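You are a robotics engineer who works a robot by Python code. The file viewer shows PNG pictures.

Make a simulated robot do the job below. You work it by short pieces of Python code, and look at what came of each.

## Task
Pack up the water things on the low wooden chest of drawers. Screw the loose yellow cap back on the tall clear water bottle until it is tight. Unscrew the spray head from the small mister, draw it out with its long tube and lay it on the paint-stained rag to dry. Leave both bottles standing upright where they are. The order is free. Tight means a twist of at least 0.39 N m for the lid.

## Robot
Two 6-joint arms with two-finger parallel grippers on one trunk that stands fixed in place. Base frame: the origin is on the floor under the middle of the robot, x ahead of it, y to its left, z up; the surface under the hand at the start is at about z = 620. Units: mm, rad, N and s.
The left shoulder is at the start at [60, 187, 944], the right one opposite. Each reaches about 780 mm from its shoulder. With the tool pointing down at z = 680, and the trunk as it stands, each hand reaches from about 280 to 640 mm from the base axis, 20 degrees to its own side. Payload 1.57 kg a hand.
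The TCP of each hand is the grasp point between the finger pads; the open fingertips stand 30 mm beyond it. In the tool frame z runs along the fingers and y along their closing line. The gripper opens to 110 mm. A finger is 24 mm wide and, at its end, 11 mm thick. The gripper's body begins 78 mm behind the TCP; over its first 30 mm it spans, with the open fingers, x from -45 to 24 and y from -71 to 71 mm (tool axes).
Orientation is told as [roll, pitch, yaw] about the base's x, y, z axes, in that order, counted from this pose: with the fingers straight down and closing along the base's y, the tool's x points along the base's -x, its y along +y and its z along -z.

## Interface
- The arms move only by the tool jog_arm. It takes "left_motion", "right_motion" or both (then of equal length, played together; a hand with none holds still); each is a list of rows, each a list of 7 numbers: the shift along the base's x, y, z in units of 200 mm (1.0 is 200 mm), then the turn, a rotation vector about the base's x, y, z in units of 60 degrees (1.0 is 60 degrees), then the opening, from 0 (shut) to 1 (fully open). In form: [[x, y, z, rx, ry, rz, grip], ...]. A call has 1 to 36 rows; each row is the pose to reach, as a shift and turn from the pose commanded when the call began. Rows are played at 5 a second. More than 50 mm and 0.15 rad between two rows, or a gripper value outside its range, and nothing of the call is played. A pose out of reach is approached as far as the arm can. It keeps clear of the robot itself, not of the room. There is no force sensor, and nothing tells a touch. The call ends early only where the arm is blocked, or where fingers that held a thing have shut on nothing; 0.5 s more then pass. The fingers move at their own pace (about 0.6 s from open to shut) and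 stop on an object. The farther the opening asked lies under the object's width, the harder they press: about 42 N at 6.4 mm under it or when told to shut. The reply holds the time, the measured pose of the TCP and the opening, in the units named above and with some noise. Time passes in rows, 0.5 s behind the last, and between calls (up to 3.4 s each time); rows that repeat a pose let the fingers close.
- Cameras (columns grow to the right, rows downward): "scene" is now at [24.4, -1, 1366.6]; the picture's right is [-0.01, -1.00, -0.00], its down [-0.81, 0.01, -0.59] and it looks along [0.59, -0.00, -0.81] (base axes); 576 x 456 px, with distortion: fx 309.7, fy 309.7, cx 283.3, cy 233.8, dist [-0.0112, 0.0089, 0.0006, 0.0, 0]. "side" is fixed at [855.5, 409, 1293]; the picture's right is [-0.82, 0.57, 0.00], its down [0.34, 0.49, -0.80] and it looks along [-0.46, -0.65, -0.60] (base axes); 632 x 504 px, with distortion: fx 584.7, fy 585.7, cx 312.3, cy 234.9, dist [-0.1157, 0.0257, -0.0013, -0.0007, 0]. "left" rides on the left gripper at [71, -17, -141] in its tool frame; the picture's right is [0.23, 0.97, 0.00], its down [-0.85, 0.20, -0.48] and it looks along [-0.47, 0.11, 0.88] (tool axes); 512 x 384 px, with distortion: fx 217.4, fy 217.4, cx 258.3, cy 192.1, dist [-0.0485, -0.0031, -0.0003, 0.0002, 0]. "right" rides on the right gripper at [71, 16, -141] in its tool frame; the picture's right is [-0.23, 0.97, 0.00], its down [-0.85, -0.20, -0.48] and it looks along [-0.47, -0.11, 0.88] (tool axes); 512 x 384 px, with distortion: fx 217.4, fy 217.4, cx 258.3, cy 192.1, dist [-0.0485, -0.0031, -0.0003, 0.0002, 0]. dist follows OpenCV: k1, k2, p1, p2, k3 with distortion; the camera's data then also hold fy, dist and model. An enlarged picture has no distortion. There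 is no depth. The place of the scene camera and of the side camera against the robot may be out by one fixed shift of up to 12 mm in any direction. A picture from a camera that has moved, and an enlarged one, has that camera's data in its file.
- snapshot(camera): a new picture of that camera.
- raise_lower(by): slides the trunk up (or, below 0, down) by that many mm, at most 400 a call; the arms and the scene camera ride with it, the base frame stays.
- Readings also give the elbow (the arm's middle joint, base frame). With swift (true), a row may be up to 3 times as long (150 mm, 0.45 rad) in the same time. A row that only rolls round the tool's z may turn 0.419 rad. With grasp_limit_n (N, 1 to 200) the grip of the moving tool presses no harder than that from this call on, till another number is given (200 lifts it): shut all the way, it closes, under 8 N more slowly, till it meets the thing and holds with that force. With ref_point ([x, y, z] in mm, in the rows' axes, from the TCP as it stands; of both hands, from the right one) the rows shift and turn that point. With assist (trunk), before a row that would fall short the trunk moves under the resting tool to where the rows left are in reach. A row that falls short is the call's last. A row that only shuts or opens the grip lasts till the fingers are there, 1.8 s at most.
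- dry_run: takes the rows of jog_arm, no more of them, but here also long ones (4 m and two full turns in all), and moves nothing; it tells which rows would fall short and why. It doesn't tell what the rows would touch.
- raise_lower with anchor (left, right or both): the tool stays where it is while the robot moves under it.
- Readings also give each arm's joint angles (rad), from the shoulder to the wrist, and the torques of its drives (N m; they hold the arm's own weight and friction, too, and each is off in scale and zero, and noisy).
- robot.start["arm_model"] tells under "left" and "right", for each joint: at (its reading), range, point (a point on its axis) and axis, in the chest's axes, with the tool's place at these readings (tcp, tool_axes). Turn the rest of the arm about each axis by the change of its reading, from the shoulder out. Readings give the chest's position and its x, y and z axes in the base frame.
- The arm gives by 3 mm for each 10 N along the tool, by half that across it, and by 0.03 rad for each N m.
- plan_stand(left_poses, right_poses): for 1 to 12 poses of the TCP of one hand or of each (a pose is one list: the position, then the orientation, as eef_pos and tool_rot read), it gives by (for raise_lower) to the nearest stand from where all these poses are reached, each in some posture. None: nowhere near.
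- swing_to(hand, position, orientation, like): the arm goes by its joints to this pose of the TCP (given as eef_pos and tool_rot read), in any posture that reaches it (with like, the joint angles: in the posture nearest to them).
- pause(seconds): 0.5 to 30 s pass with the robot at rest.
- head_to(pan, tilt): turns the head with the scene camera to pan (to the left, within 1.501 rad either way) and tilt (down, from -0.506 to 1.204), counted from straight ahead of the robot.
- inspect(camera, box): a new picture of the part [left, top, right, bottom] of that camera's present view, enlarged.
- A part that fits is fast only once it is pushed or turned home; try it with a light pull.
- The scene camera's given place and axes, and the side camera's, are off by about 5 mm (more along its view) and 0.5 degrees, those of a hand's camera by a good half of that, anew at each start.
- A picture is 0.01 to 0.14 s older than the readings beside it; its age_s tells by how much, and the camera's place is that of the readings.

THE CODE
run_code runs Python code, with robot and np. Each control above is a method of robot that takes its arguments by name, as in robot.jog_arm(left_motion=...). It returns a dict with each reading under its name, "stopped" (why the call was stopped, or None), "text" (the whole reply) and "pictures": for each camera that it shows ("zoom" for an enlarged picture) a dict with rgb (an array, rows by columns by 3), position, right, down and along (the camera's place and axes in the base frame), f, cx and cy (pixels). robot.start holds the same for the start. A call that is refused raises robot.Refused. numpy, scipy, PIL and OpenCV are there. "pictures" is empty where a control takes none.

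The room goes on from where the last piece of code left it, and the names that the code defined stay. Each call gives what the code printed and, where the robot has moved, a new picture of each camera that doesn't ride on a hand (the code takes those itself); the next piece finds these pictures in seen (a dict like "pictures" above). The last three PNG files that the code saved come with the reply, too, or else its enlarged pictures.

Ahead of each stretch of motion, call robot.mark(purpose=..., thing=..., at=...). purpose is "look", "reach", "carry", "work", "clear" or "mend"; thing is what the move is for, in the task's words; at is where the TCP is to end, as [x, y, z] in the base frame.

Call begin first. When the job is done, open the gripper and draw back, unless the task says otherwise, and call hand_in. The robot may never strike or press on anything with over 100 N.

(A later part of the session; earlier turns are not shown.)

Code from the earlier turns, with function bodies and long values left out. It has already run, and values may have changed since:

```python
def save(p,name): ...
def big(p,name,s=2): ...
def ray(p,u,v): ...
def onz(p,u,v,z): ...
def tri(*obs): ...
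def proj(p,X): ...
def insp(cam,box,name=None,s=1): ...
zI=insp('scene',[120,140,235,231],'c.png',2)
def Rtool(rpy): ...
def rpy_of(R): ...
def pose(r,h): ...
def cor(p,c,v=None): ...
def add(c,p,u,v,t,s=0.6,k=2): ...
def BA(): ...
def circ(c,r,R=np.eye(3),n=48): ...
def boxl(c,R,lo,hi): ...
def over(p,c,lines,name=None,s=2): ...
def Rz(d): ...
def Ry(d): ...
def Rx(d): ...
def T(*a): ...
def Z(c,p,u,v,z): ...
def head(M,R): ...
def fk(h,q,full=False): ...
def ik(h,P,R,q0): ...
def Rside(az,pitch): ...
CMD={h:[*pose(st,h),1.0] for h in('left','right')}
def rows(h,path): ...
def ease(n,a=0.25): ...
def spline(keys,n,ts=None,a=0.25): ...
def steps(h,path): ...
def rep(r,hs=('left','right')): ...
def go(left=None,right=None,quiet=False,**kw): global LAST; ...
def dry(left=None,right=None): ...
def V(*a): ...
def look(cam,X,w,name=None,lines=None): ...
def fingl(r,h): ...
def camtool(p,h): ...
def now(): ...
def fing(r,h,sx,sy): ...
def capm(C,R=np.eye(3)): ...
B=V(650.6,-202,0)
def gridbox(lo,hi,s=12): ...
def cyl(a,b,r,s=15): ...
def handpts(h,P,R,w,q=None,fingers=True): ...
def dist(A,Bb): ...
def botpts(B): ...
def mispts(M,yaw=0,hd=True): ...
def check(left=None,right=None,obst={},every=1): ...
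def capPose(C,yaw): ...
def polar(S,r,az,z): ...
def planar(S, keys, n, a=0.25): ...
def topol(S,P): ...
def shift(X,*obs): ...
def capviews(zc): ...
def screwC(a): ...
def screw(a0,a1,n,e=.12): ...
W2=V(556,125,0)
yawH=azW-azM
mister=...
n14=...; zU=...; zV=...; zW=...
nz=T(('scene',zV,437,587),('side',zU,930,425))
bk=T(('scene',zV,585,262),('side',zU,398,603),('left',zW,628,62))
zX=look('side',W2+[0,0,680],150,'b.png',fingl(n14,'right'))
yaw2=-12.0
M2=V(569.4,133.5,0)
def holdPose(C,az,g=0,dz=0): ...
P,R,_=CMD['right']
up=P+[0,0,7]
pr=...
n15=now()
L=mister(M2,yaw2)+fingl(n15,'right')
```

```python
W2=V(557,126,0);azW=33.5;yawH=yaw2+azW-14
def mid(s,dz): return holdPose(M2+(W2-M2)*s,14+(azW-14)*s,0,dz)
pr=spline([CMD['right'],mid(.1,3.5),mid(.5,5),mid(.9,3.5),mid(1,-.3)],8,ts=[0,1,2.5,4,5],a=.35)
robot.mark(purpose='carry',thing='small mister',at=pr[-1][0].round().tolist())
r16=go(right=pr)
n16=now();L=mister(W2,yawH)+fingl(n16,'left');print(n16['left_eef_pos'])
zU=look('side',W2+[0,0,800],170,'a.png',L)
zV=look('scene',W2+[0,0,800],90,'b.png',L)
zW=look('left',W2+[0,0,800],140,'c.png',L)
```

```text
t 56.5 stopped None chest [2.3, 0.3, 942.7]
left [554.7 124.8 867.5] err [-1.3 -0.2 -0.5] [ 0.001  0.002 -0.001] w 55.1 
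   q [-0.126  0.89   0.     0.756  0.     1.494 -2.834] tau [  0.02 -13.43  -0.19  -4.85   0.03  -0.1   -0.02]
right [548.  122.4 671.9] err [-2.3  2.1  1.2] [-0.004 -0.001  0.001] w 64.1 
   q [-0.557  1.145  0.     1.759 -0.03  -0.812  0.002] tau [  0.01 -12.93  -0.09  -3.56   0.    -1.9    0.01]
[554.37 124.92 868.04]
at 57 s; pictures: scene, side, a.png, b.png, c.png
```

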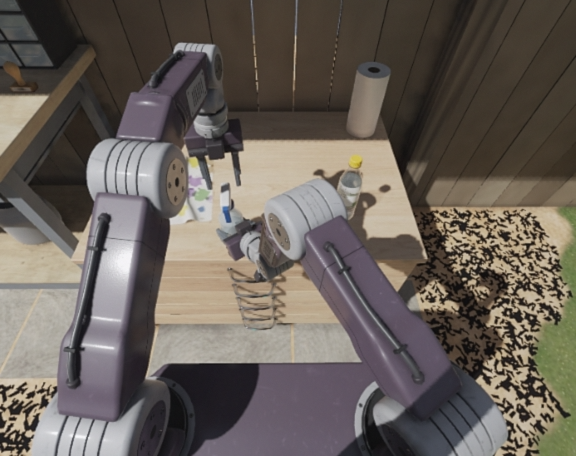

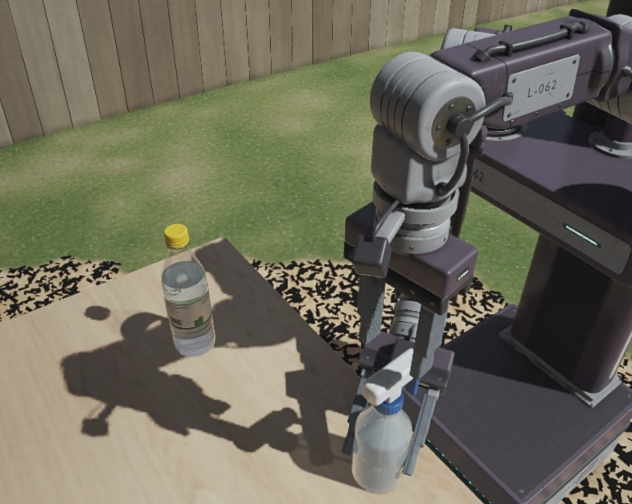

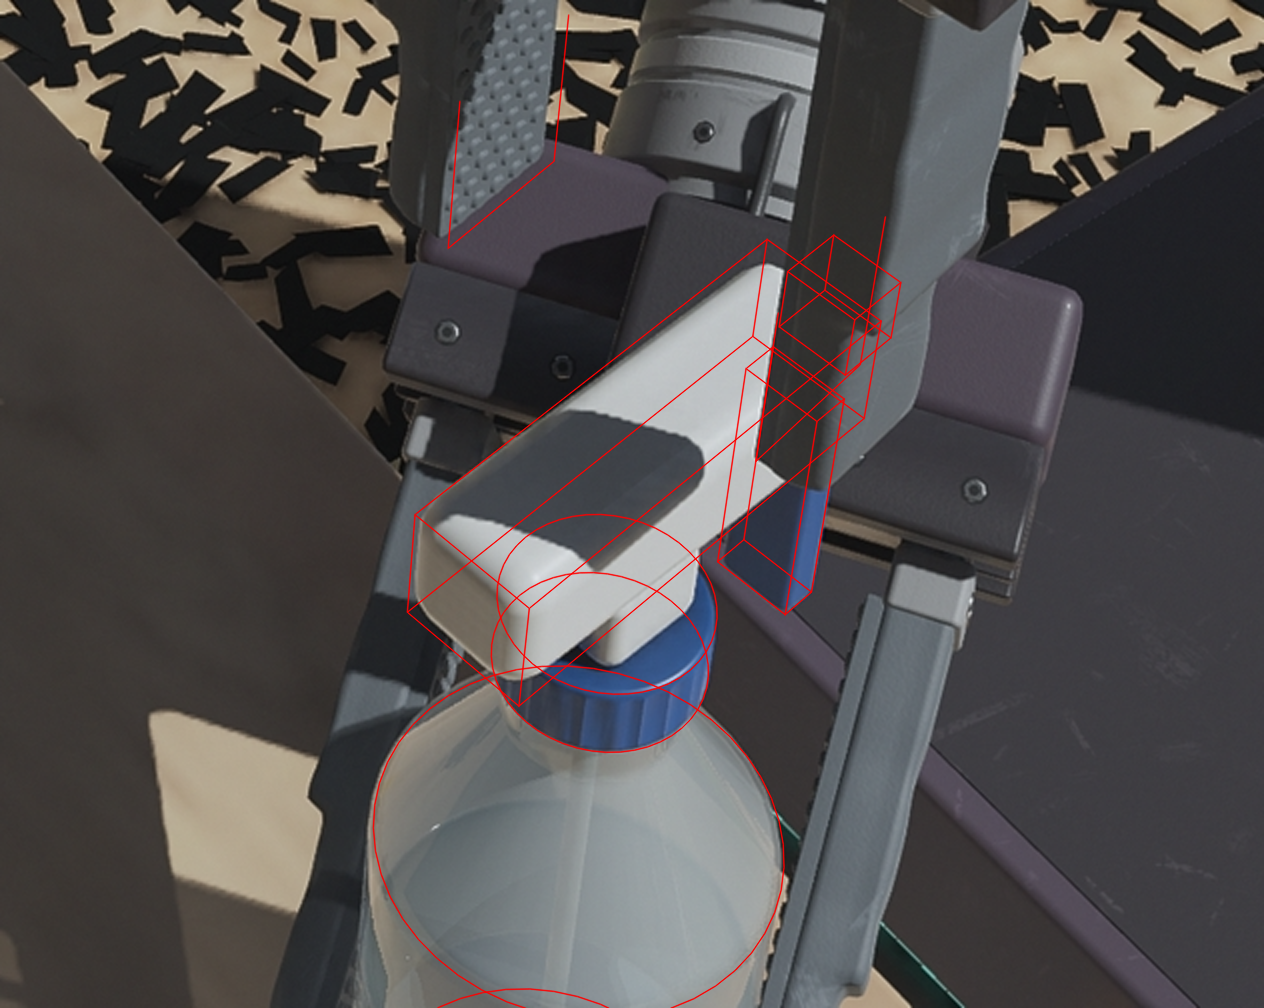

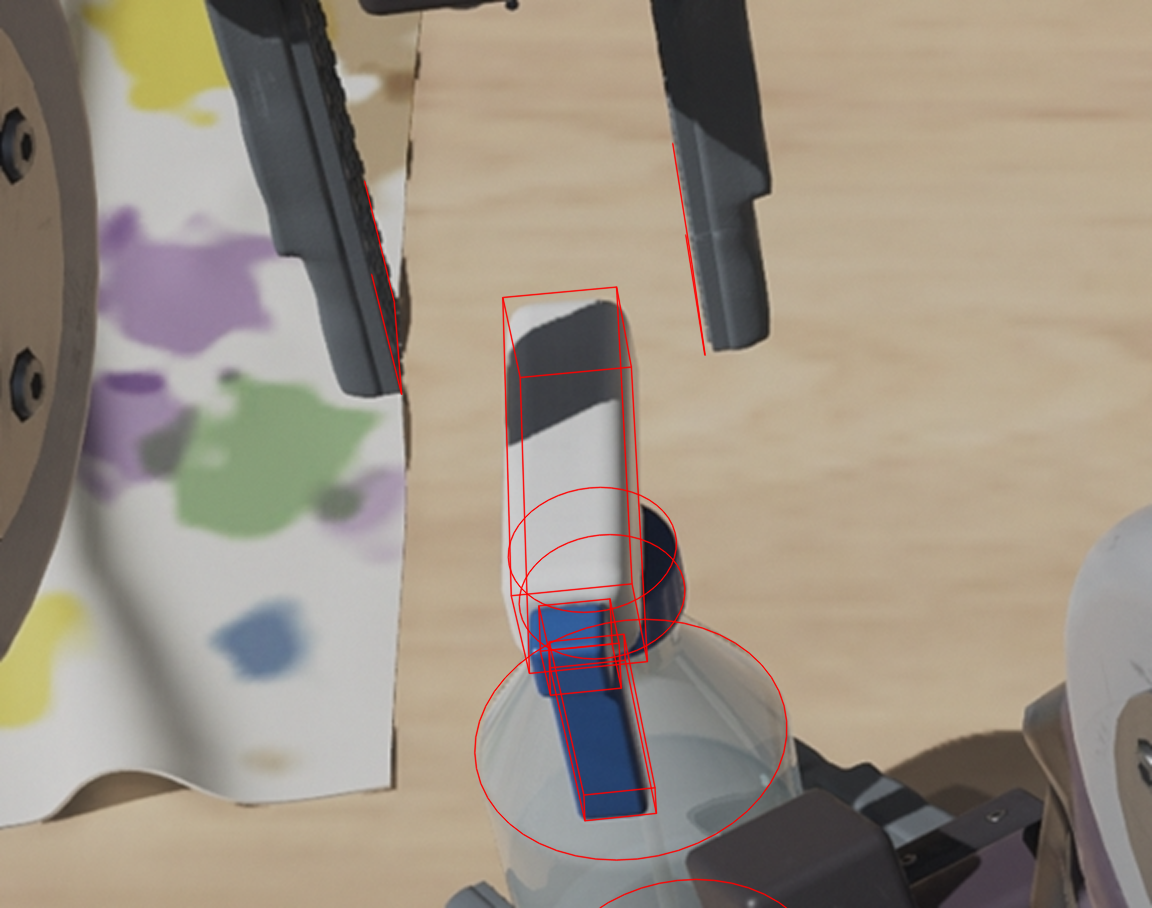

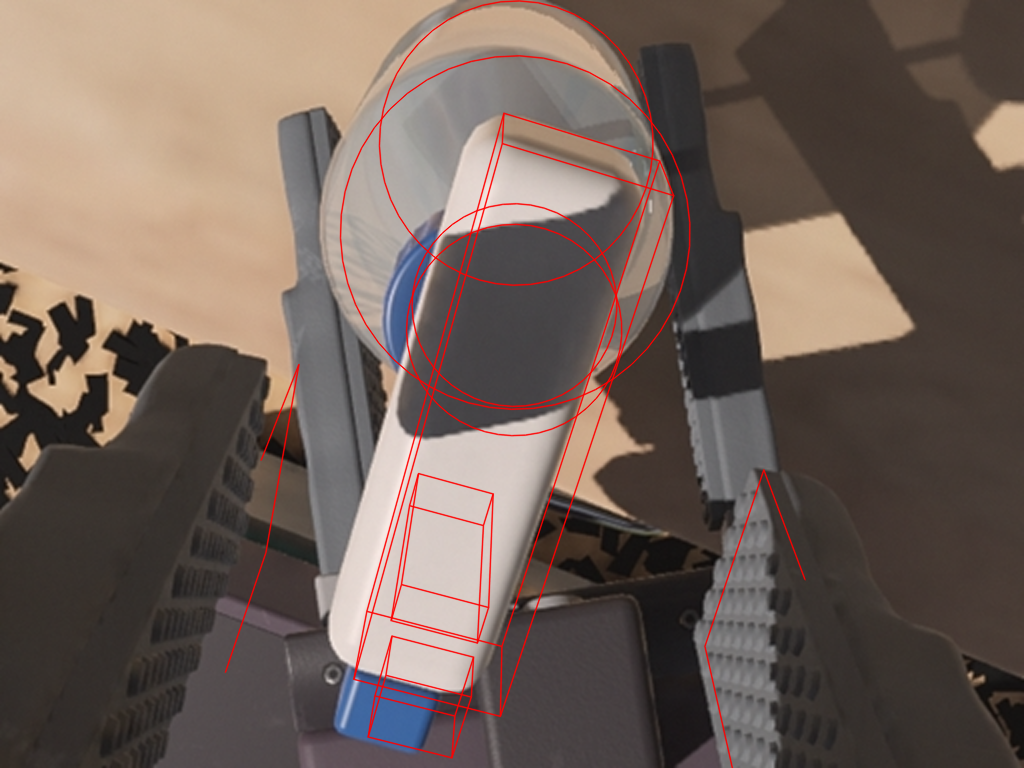

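```python
yawH=6.7
A=CMD['left'][0]*[1,1,0]+[2.3,2.0,0]
def hp(a,dz,g=0): return (A+[0,0,812+dz],Rside(yawH-180+a,90),g)
pl=spline([CMD['left'],hp(0,0,.4)],7,a=.4)+[hp(0,0)]*2
robot.mark(purpose='reach',thing='spray head',at=pl[-1][0].round().tolist())
r17=go(left=pl)
n17=now();L=mister(W2,yawH)+fingl(n17,'left')
zU0=look('side',W2+[0,0,770],140,'a.png',L);zV0=look('scene',W2+[0,0,770],80,'b.png',L);look('left',W2+[0,0,800],140,'c.png');
```

```text
t 59.0 stopped None chest [2.2, 0.3, 942.7]
left [555.9 127.  813.2] err [-2.4  0.   1.2] [-0.002 -0.    -0.002] w 22.8 
   q [-0.12   0.911  0.     0.929  0.003  1.3   -2.908] tau [ -0.06 -13.79  -0.18  -4.34   0.01  -0.16   0.  ]
right [548.  122.3 671.8] err [-2.3  2.   1.1] [-0.004 -0.002 -0.   ] w 64.1 
   q [-0.557  1.145  0.     1.758 -0.028 -0.812  0.002] tau [  0.5  -13.21  -0.11  -3.71   0.03  -1.92   0.12]
at 59 s; pictures: scene, side, a.png, b.png, c.png
```

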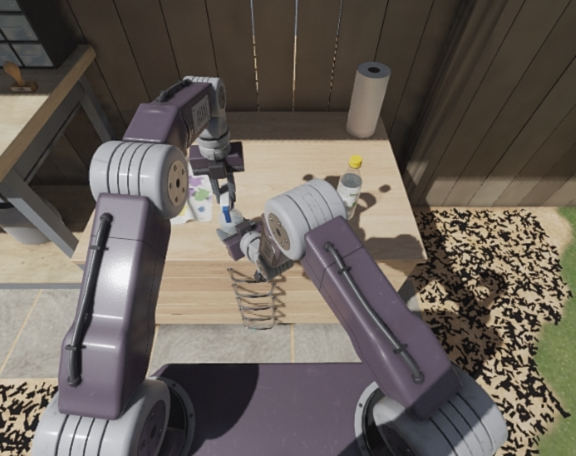

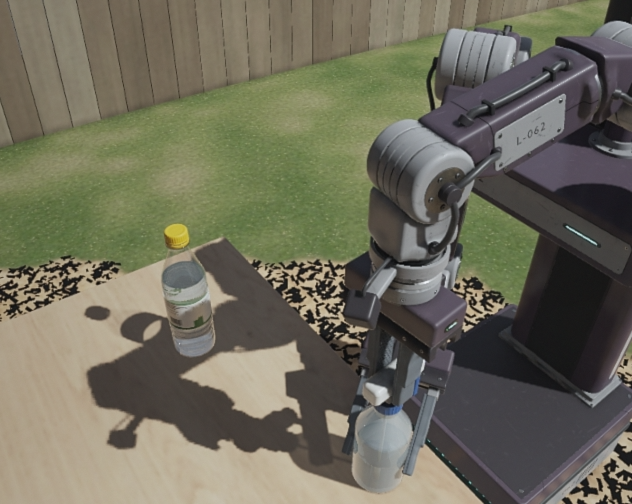

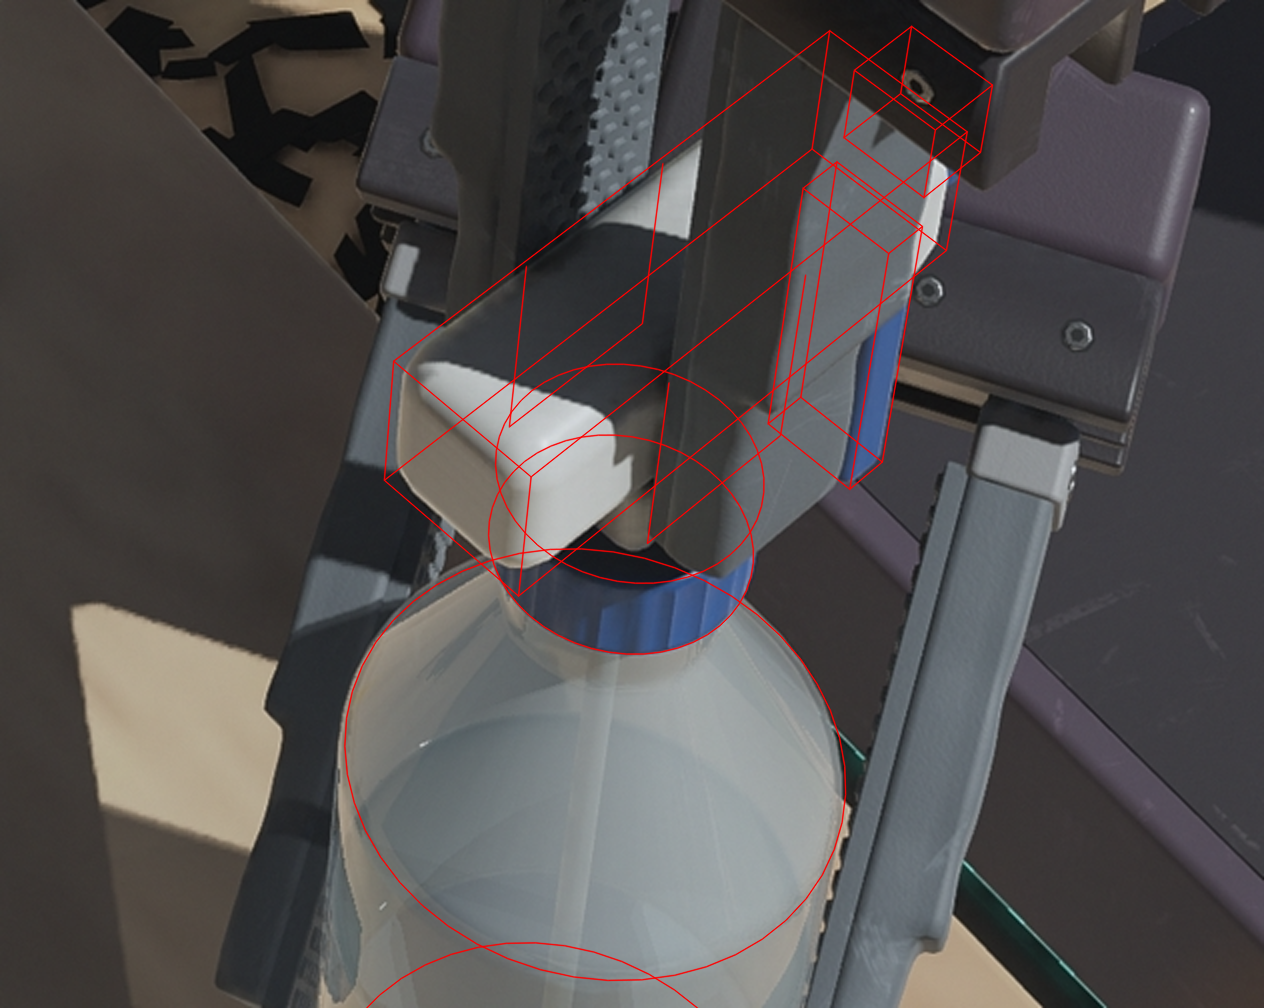

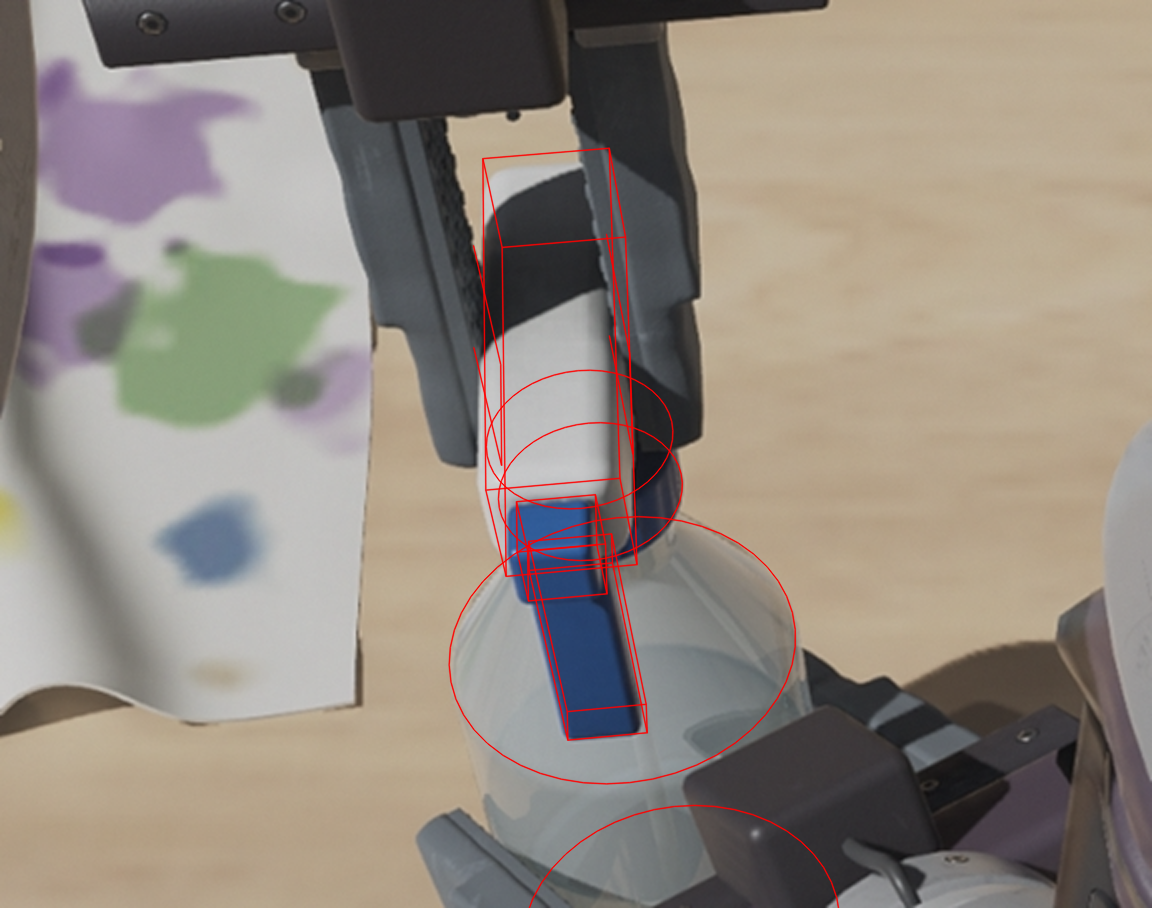

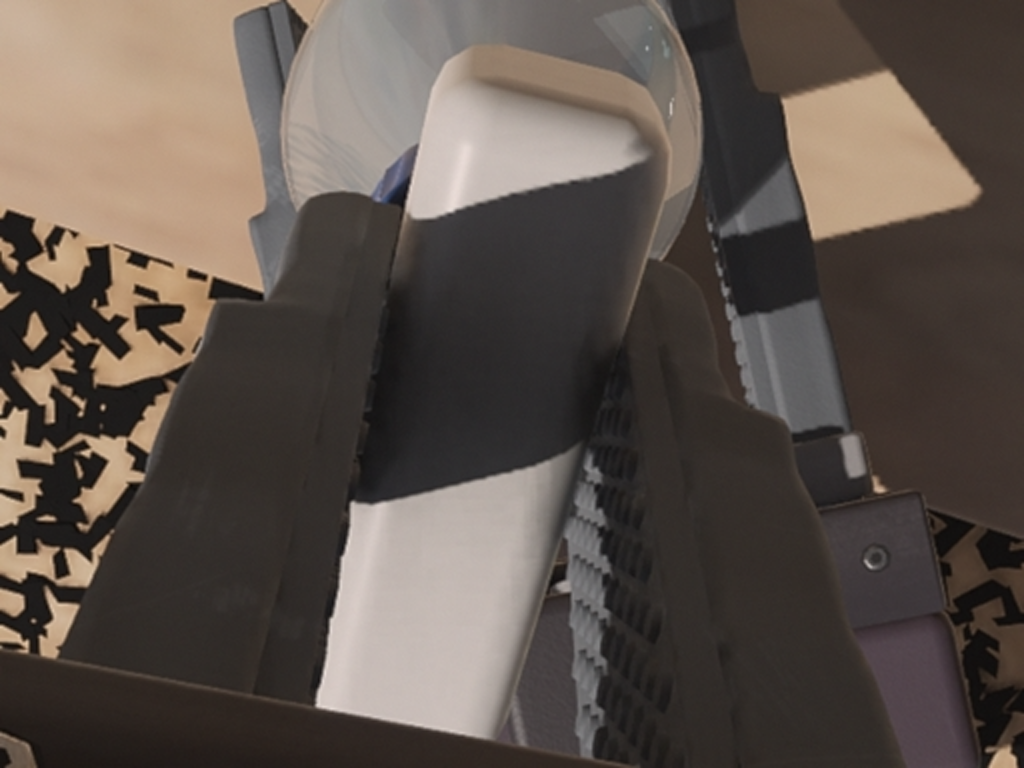

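```python
def unscrew(a0,a1,n,e=.2,pull=lambda a:0): return [hp(a,3.0*a/360+pull(a)) for a in a0+(a1-a0)*ease(n,e)]
robot.mark(purpose='work',thing='spray head',at=hp(270,3)[0].round().tolist())
r18=go(left=unscrew(0,40,7,.3))
if not r18['stopped'] and abs(r18['left_joint torques'][6])<.35:
    r19=go(left=unscrew(40,262,20,.2,lambda a:1.5*np.clip((a-200)/60,0,1)))
    ang=262
else: ang=40
n19=now();L=mister(W2,yawH+ang,0)
zU1=look('side',W2+[0,0,770],140,'a.png',L);zV1=look('scene',W2+[0,0,770],80,'b.png',L);look('left',W2+[0,0,800],140,'c.png');
```

```text
t 60.8 stopped None chest [1.7, 0.2, 942.8]
left [556.4 127.2 813.7] err [-1.9  0.2  1.4] [-0.005  0.001 -0.   ] w 22.8 
   q [-0.119  0.916  0.     0.918  0.005  1.306 -2.21 ] tau [  0.89 -12.68  -0.2   -3.87  -0.27  -0.02   0.08]
right [548.1 122.7 671.8] err [-2.2  2.4  1.1] [-0.005 -0.002 -0.01 ] w 64.4 
   q [-0.564  1.147  0.     1.754 -0.007 -0.806 -0.005] tau [  0.62 -12.61  -0.27  -2.67   0.28  -1.13   0.09]
t 65.0 stopped None chest [2.1, 0.3, 942.7]
left [558.1 126.8 816.7] err [-0.2 -0.2  1. ] [0.003 0.006 0.002] w 22.8 
   q [-0.124  0.923  0.     0.892 -0.003  1.328  1.672] tau [ -0.86 -13.81  -0.15  -4.76   0.51  -0.21   0.07]
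right [548.2 122.3 671.8] err [-2.1  2.   1.1] [ 0.001 -0.    -0.015] w 64.4 
   q [-0.56   1.147  0.     1.758 -0.016 -0.81   0.005] tau [ -0.52 -12.65  -0.16  -2.88  -0.19  -1.45  -0.02]
at 65 s; pictures: scene, side, a.png, b.png, c.png
```

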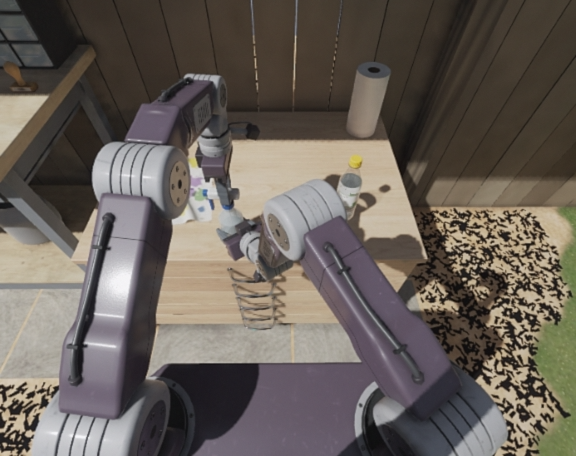

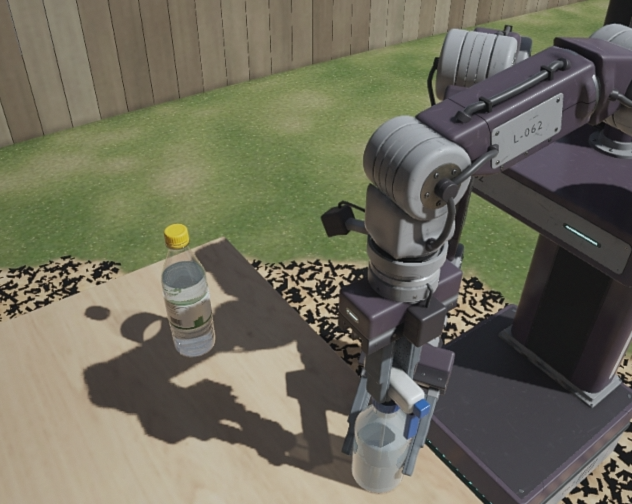

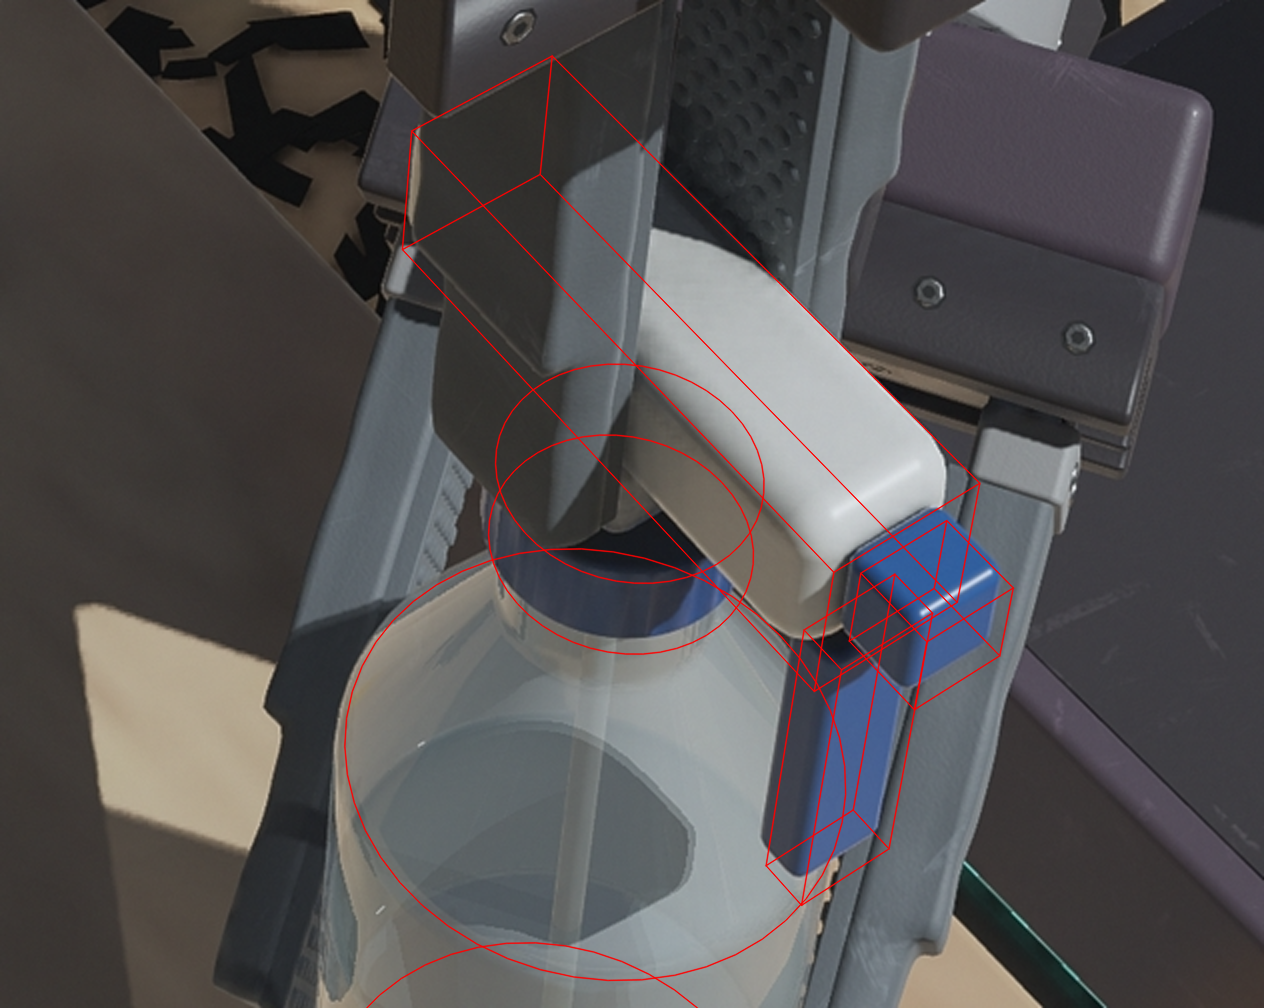

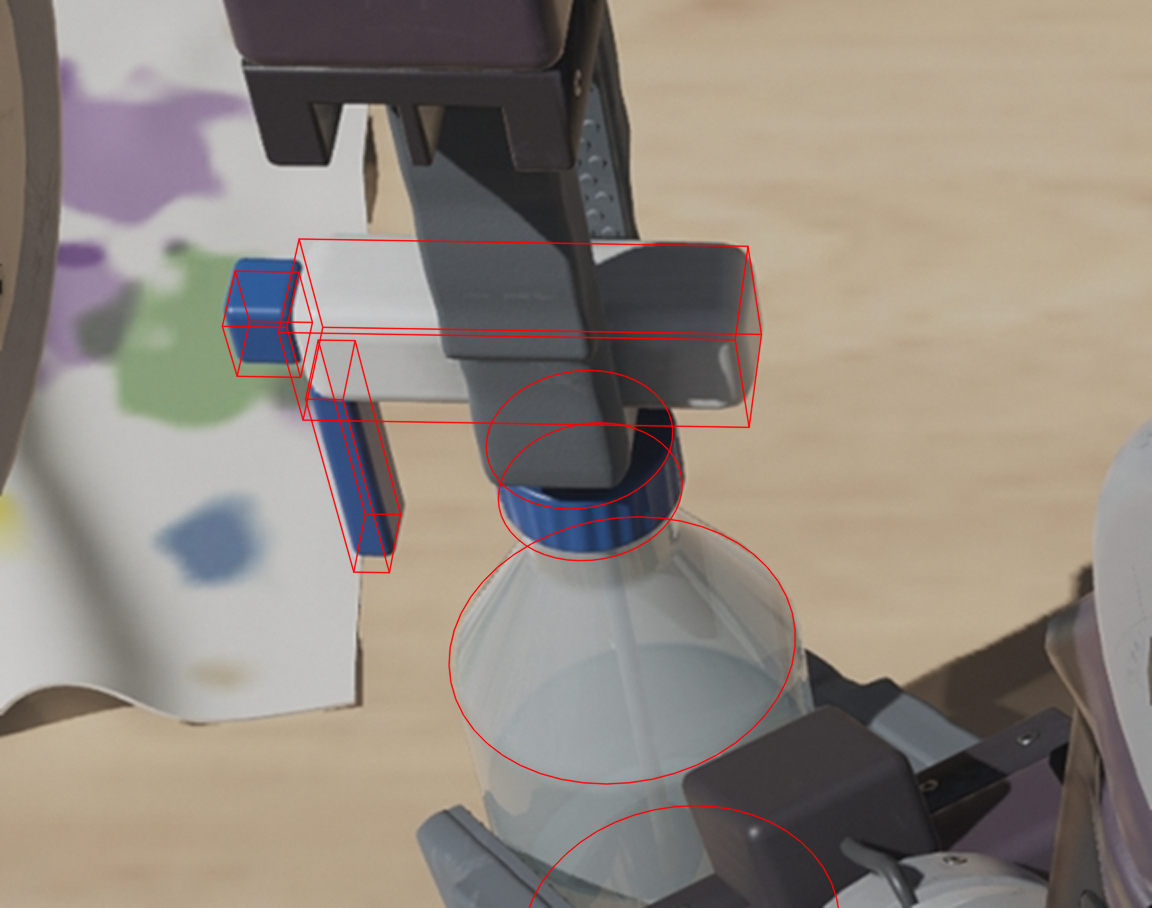

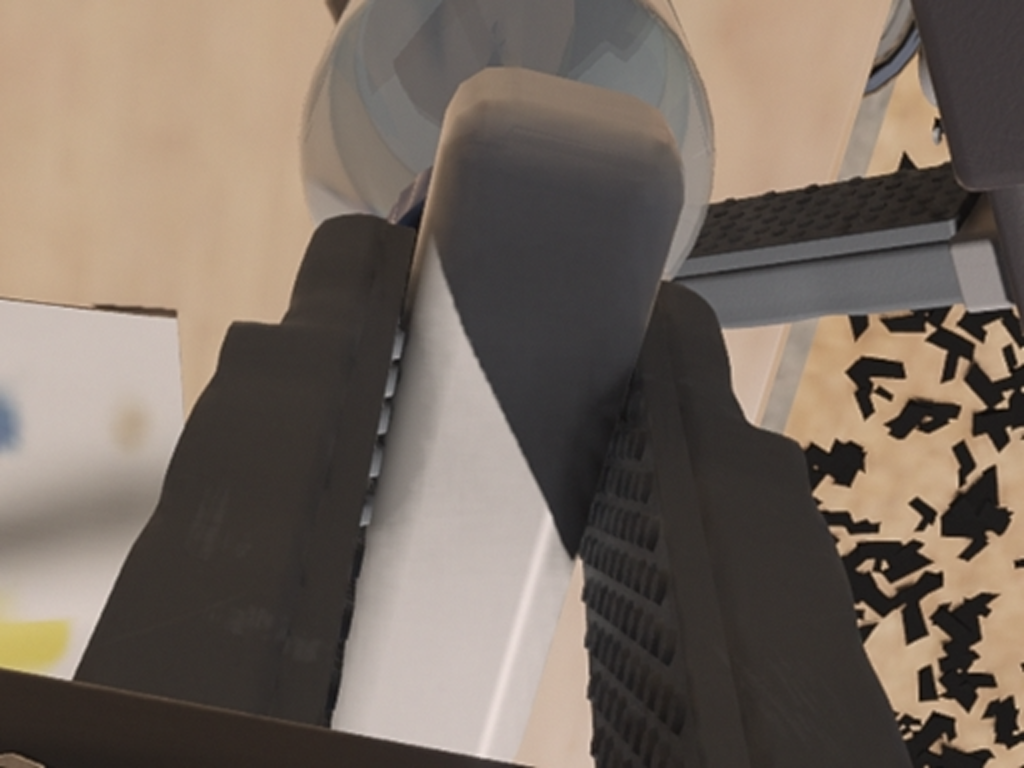

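```python
r20=go(left=unscrew(262,288,5,.3,lambda a:1.5+3*(a-262)/26));ang=288
L=mister(W2,yawH+ang,0)
zU2=look('side',W2+[0,0,770],140,'a.png',L);zV2=look('scene',W2+[0,0,770],80,'b.png',L)
```

```text
t 66.4 stopped None chest [2.0, 0.3, 942.7]
left [555.7 128.2 818.6] err [-2.6  1.2 -0.3] [-0.002  0.001 -0.001] w 22.8 
   q [-0.12   0.916  0.     0.897  0.     1.328  2.121] tau [ -0.15 -13.85  -0.19  -4.73   0.2   -0.17   0.  ]
right [548.1 122.4 671.7] err [-2.2  2.1  1. ] [-0.002 -0.002 -0.013] w 64.4 
   q [-0.564  1.147  0.     1.756 -0.007 -0.81   0.   ] tau [  0.03 -12.8   -0.36  -2.58  -0.06  -1.34   0.03]
at 66 s; pictures: scene, side, a.png, b.png
```

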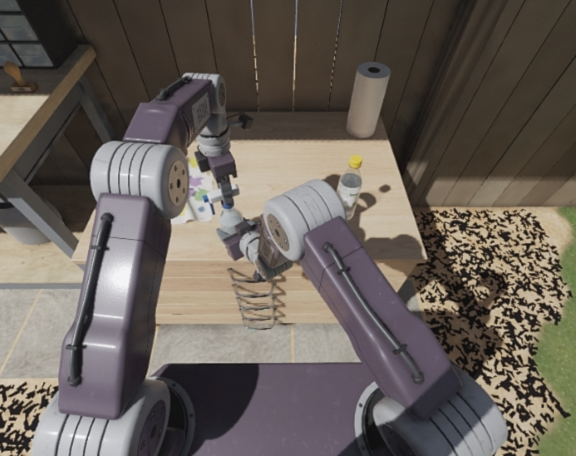

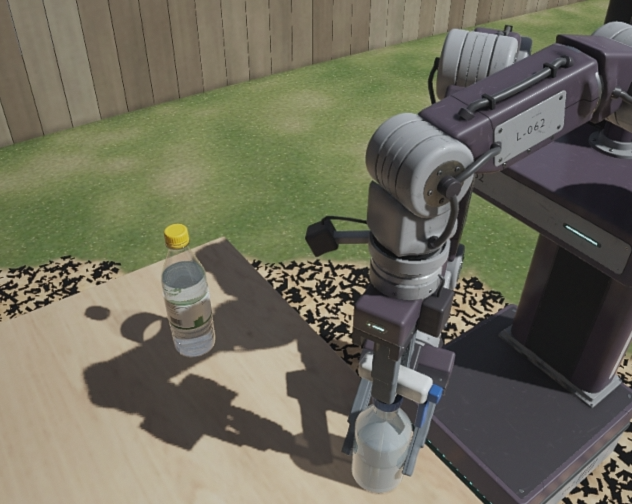

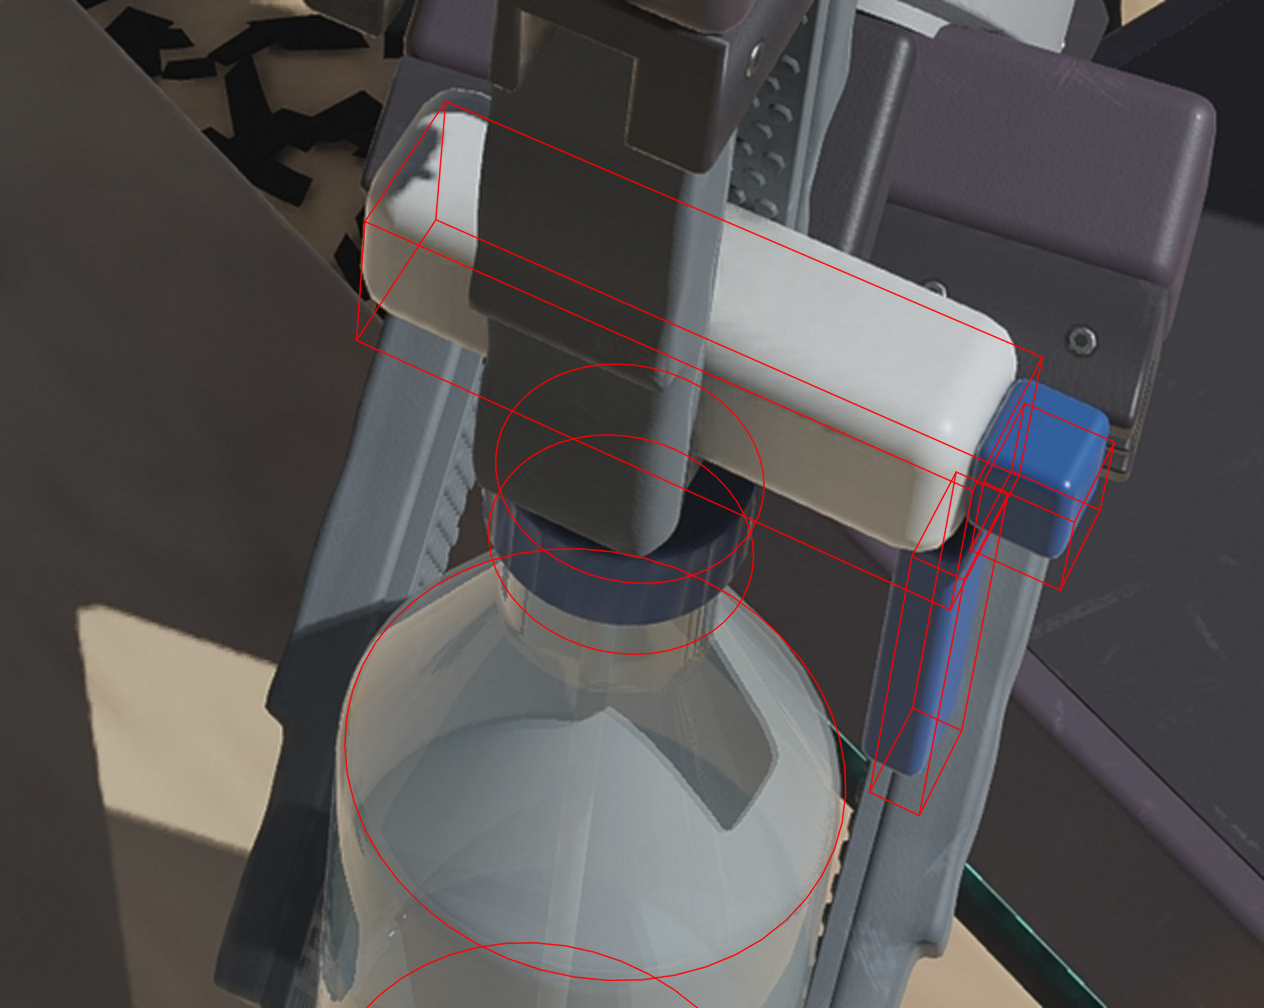

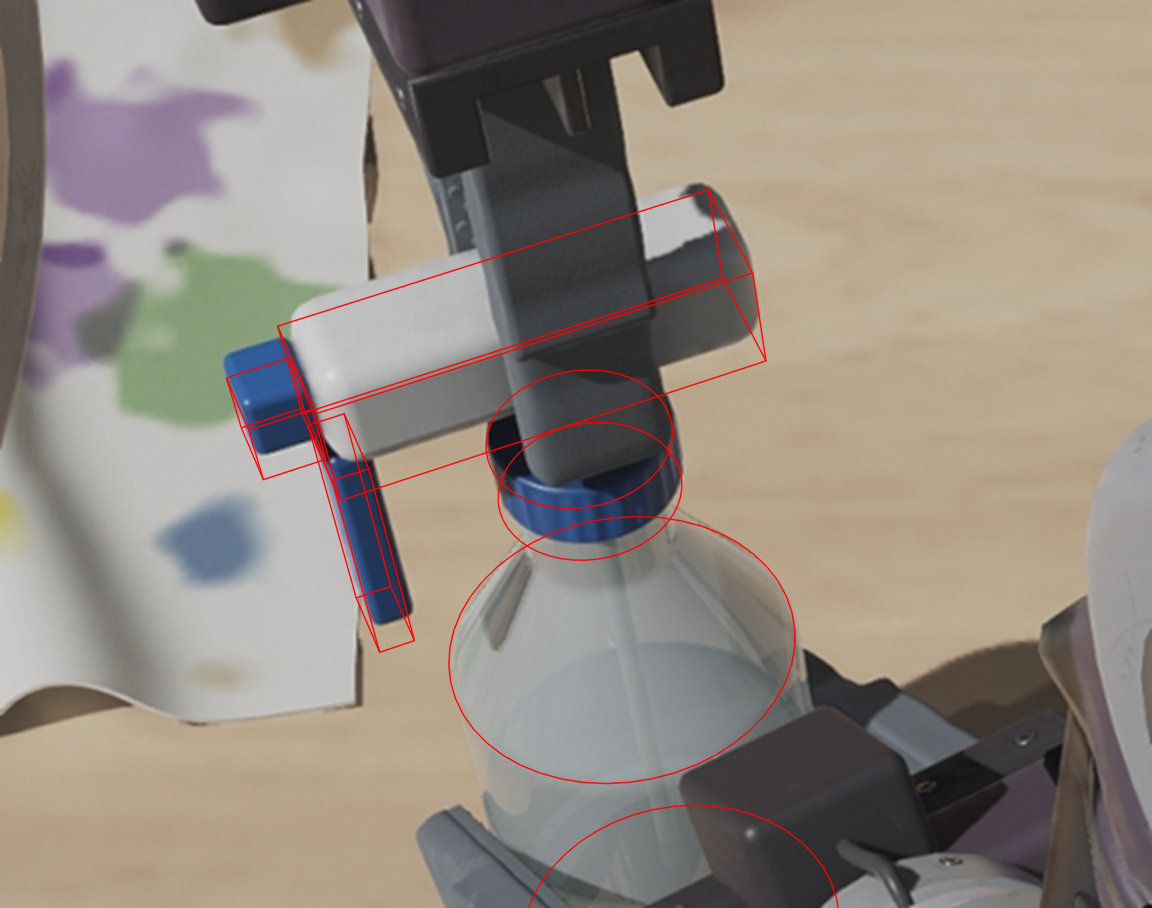

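```python
yawF=yawH+288;azG=yawF-270
ndir=Rz(yawF)@V(-1,0,0)
def gp(G,az,pitch,g): R=Rside(az,pitch);return (G-21*R[:,2],R,g)
G=A+11.2*ndir+[0,0,804.3]
rest=hp(288,3.0,0)
pl=[hp(288,5,0),rest,hp(288,3.0,1)]+spline([hp(288,3.0,1),gp(G+[0,0,1],azG+55,80,1),gp(G,azG,55,1)],15,a=.22)
def mispts2(M,yaw,dz): 
    X=mispts(M,yaw);X[X[:,2]>740,2]+=dz;return X
check(pl,None,{'M':mispts2(A,yawF,2)})
plx=pl+spline([pl[-1],gp(G+[0,0,165],azG,55,1)],8)
check(plx[17:],None,{},every=2)
dry(plx);
print([Z('scene',zI,u,v,z) for u,v,z in [(700,792,634),(620,600,634),(620,350,634),(650,160,634),(640,830,622),(590,600,622)]])
```

```text
0  l [558. 127. 817.] q[-0.12  0.94  0.87 -0.    1.34  2.12] e0 zmin 787 M4 LR 42
1  l [558. 127. 815.] q[-0.12  0.94  0.87 -0.    1.33  2.12] e0 zmin 785 M4 LR 41
2  l [558. 127. 815.] q[-0.12  0.94  0.87 -0.    1.33  2.12] e0 zmin 785 M39 LR 22
3  l [558. 127. 816.] q[-0.12  0.94  0.86 -0.01  1.34  2.1 ] e0 zmin 786 M39 LR 22
4  l [557. 129. 818.] q[-0.13  0.95  0.84 -0.03  1.36  2.02] e0 zmin 788 M39 LR 24
5  l [556. 131. 821.] q[-0.14  0.95  0.83 -0.06  1.38  1.92] e0 zmin 790 M40 LR 27
6  l [555. 132. 824.] q[-0.16  0.94  0.85 -0.1   1.37  1.81] e0 zmin 792 M36 LR 34
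7  l [554. 133. 825.] q[-0.18  0.92  0.88 -0.14  1.35  1.72] e0 zmin 794 M31 LR 43
8  l [553. 134. 826.] q[-0.2   0.89  0.94 -0.18  1.32  1.63] e0 zmin 794 M26 LR 49
9  l [552. 134. 826.] q[-0.22  0.86  1.01 -0.23  1.26  1.55] e0 zmin 794 M20 LR 54
10  l [550. 134. 826.] q[-0.24  0.81  1.11 -0.28  1.18  1.48] e0 zmin 794 M14 LR 60
11  l [549. 134. 826.] q[-0.26  0.76  1.22 -0.34  1.08  1.43] e0 zmin 793 M10 LR 65
12  l [548. 133. 825.] q[-0.28  0.71  1.35 -0.41  0.97  1.39] e0 zmin 793 M9 LR 70
13  l [547. 133. 825.] q[-0.29  0.66  1.47 -0.5   0.85  1.37] e0 zmin 792 M8 LR 64
14  l [545. 133. 824.] q[-0.3   0.6   1.6  -0.61  0.72  1.38] e0 zmin 791 M8 LR 49
15  l [544. 133. 823.] q[-0.31  0.56  1.72 -0.75  0.61  1.42] e0 zmin 790 M9 LR 38
16  l [543. 132. 822.] q[-0.31  0.54  1.8  -0.88  0.53  1.49] e0 zmin 790 M10 LR 29
17  l [543. 132. 822.] q[-0.31  0.53  1.83 -0.94  0.5   1.52] e0 zmin 790 M10 LR 25
left (np.float64(3.6), 0.136)
0  l [543. 132. 822.] q[-0.31  0.53  1.83 -0.94  0.5   1.52] e0 zmin 790  LR 25
2  l [543. 132. 854.] q[-0.31  0.46  1.78 -0.81  0.57  1.36] e0 zmin 823  LR 37
4  l [543. 132. 904.] q[-0.31  0.39  1.69 -0.65  0.69  1.17] e0 zmin 873  LR 55
6  l [543. 132. 954.] q[-0.31  0.34  1.56 -0.55  0.84  1.03] e0 zmin 922  LR 74
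8  l [543. 132. 987.] q[-0.31  0.32  1.46 -0.5   0.95  0.95] e0 zmin 955  LR 86
left (np.float64(25.0), 1.661)
every row is in reach
[array([613.7, 262.6, 634. ]), array([691.6, 301. , 634. ]), array([805.1, 321.9, 634. ]), array([902.3, 329.2, 634. ]), array([608.7, 282.7, 622. ]), array([702.5, 315.7, 622. ])]
at 66 s; pictures: scene, side
```

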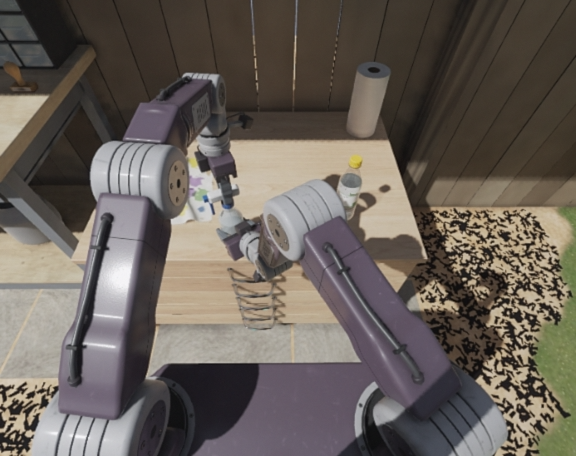

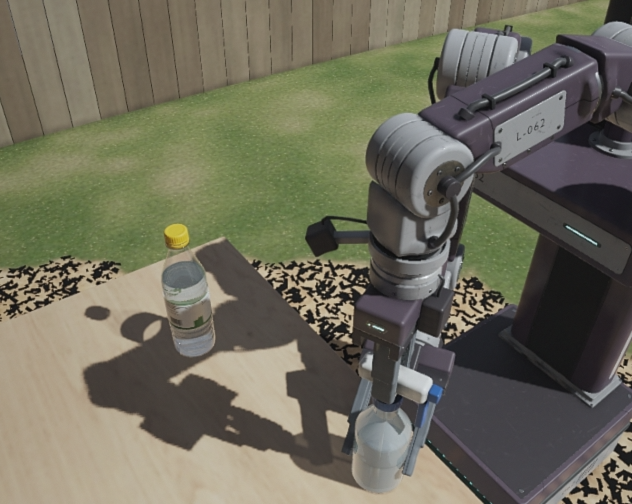

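```python
pit=59
pl=[hp(288,4.5,0),hp(288,2.5,0),hp(288,2.5,0),hp(288,2.5,.5)]+spline([hp(288,2.5,.6),gp(G+[0,0,1],azG+62,82,1),gp(G,azG,pit,1)],15,a=.22)
check(pl,None,{'M':mispts2(A,yawF,2)},every=2)
robot.mark(purpose='reach',thing='spray head',at=pl[-1][0].round().tolist())
r21=go(left=pl[:4])
L=mister(W2,yawF,2.3)
zU3=look('side',W2+[0,0,770],140,'a.png',L);zV3=look('scene',W2+[0,0,770],80,'b.png',L)
```

```text
0  l [558. 127. 816.] q[-0.12  0.94  0.87 -0.    1.33  2.12] e0 zmin 786 M4 LR 42
2  l [558. 127. 814.] q[-0.12  0.94  0.87 -0.    1.33  2.12] e0 zmin 784 M4 LR 40
4  l [558. 128. 815.] q[-0.12  0.95  0.86 -0.01  1.34  2.1 ] e0 zmin 785 M20 LR 32
6  l [556. 132. 822.] q[-0.14  0.95  0.83 -0.06  1.39  1.93] e0 zmin 791 M32 LR 31
8  l [554. 134. 826.] q[-0.18  0.92  0.88 -0.14  1.36  1.73] e0 zmin 795 M32 LR 43
10  l [551. 134. 826.] q[-0.21  0.86  1.02 -0.23  1.26  1.56] e0 zmin 794 M20 LR 54
12  l [549. 134. 826.] q[-0.25  0.76  1.22 -0.32  1.09  1.42] e0 zmin 793 M10 LR 64
14  l [547. 134. 825.] q[-0.27  0.67  1.44 -0.44  0.88  1.32] e0 zmin 792 M8 LR 70
16  l [545. 133. 823.] q[-0.29  0.58  1.66 -0.61  0.65  1.27] e0 zmin 791 M9 LR 48
18  l [544. 133. 822.] q[-0.28  0.54  1.75 -0.72  0.54  1.29] e0 zmin 790 M10 LR 36
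left (np.float64(4.4), 0.134)
t 67.8 stopped None chest [2.0, 0.2, 942.7]
left [557.  128.7 814.5] err [-1.3  1.7  0. ] [-0.004  0.002 -0.003] w 54.8 
   q [-0.119  0.92   0.     0.904  0.002  1.318  2.117] tau [  0.4  -14.11  -0.13  -4.36   0.08  -0.21  -0.07]
right [548.1 122.4 671.7] err [-2.2  2.1  1. ] [-0.002 -0.002 -0.013] w 64.4 
   q [-0.564  1.147  0.     1.756 -0.007 -0.81  -0.002] tau [ -0.05 -12.    -0.39  -2.66   0.01  -1.32   0.01]
at 68 s; pictures: scene, side, a.png, b.png
```

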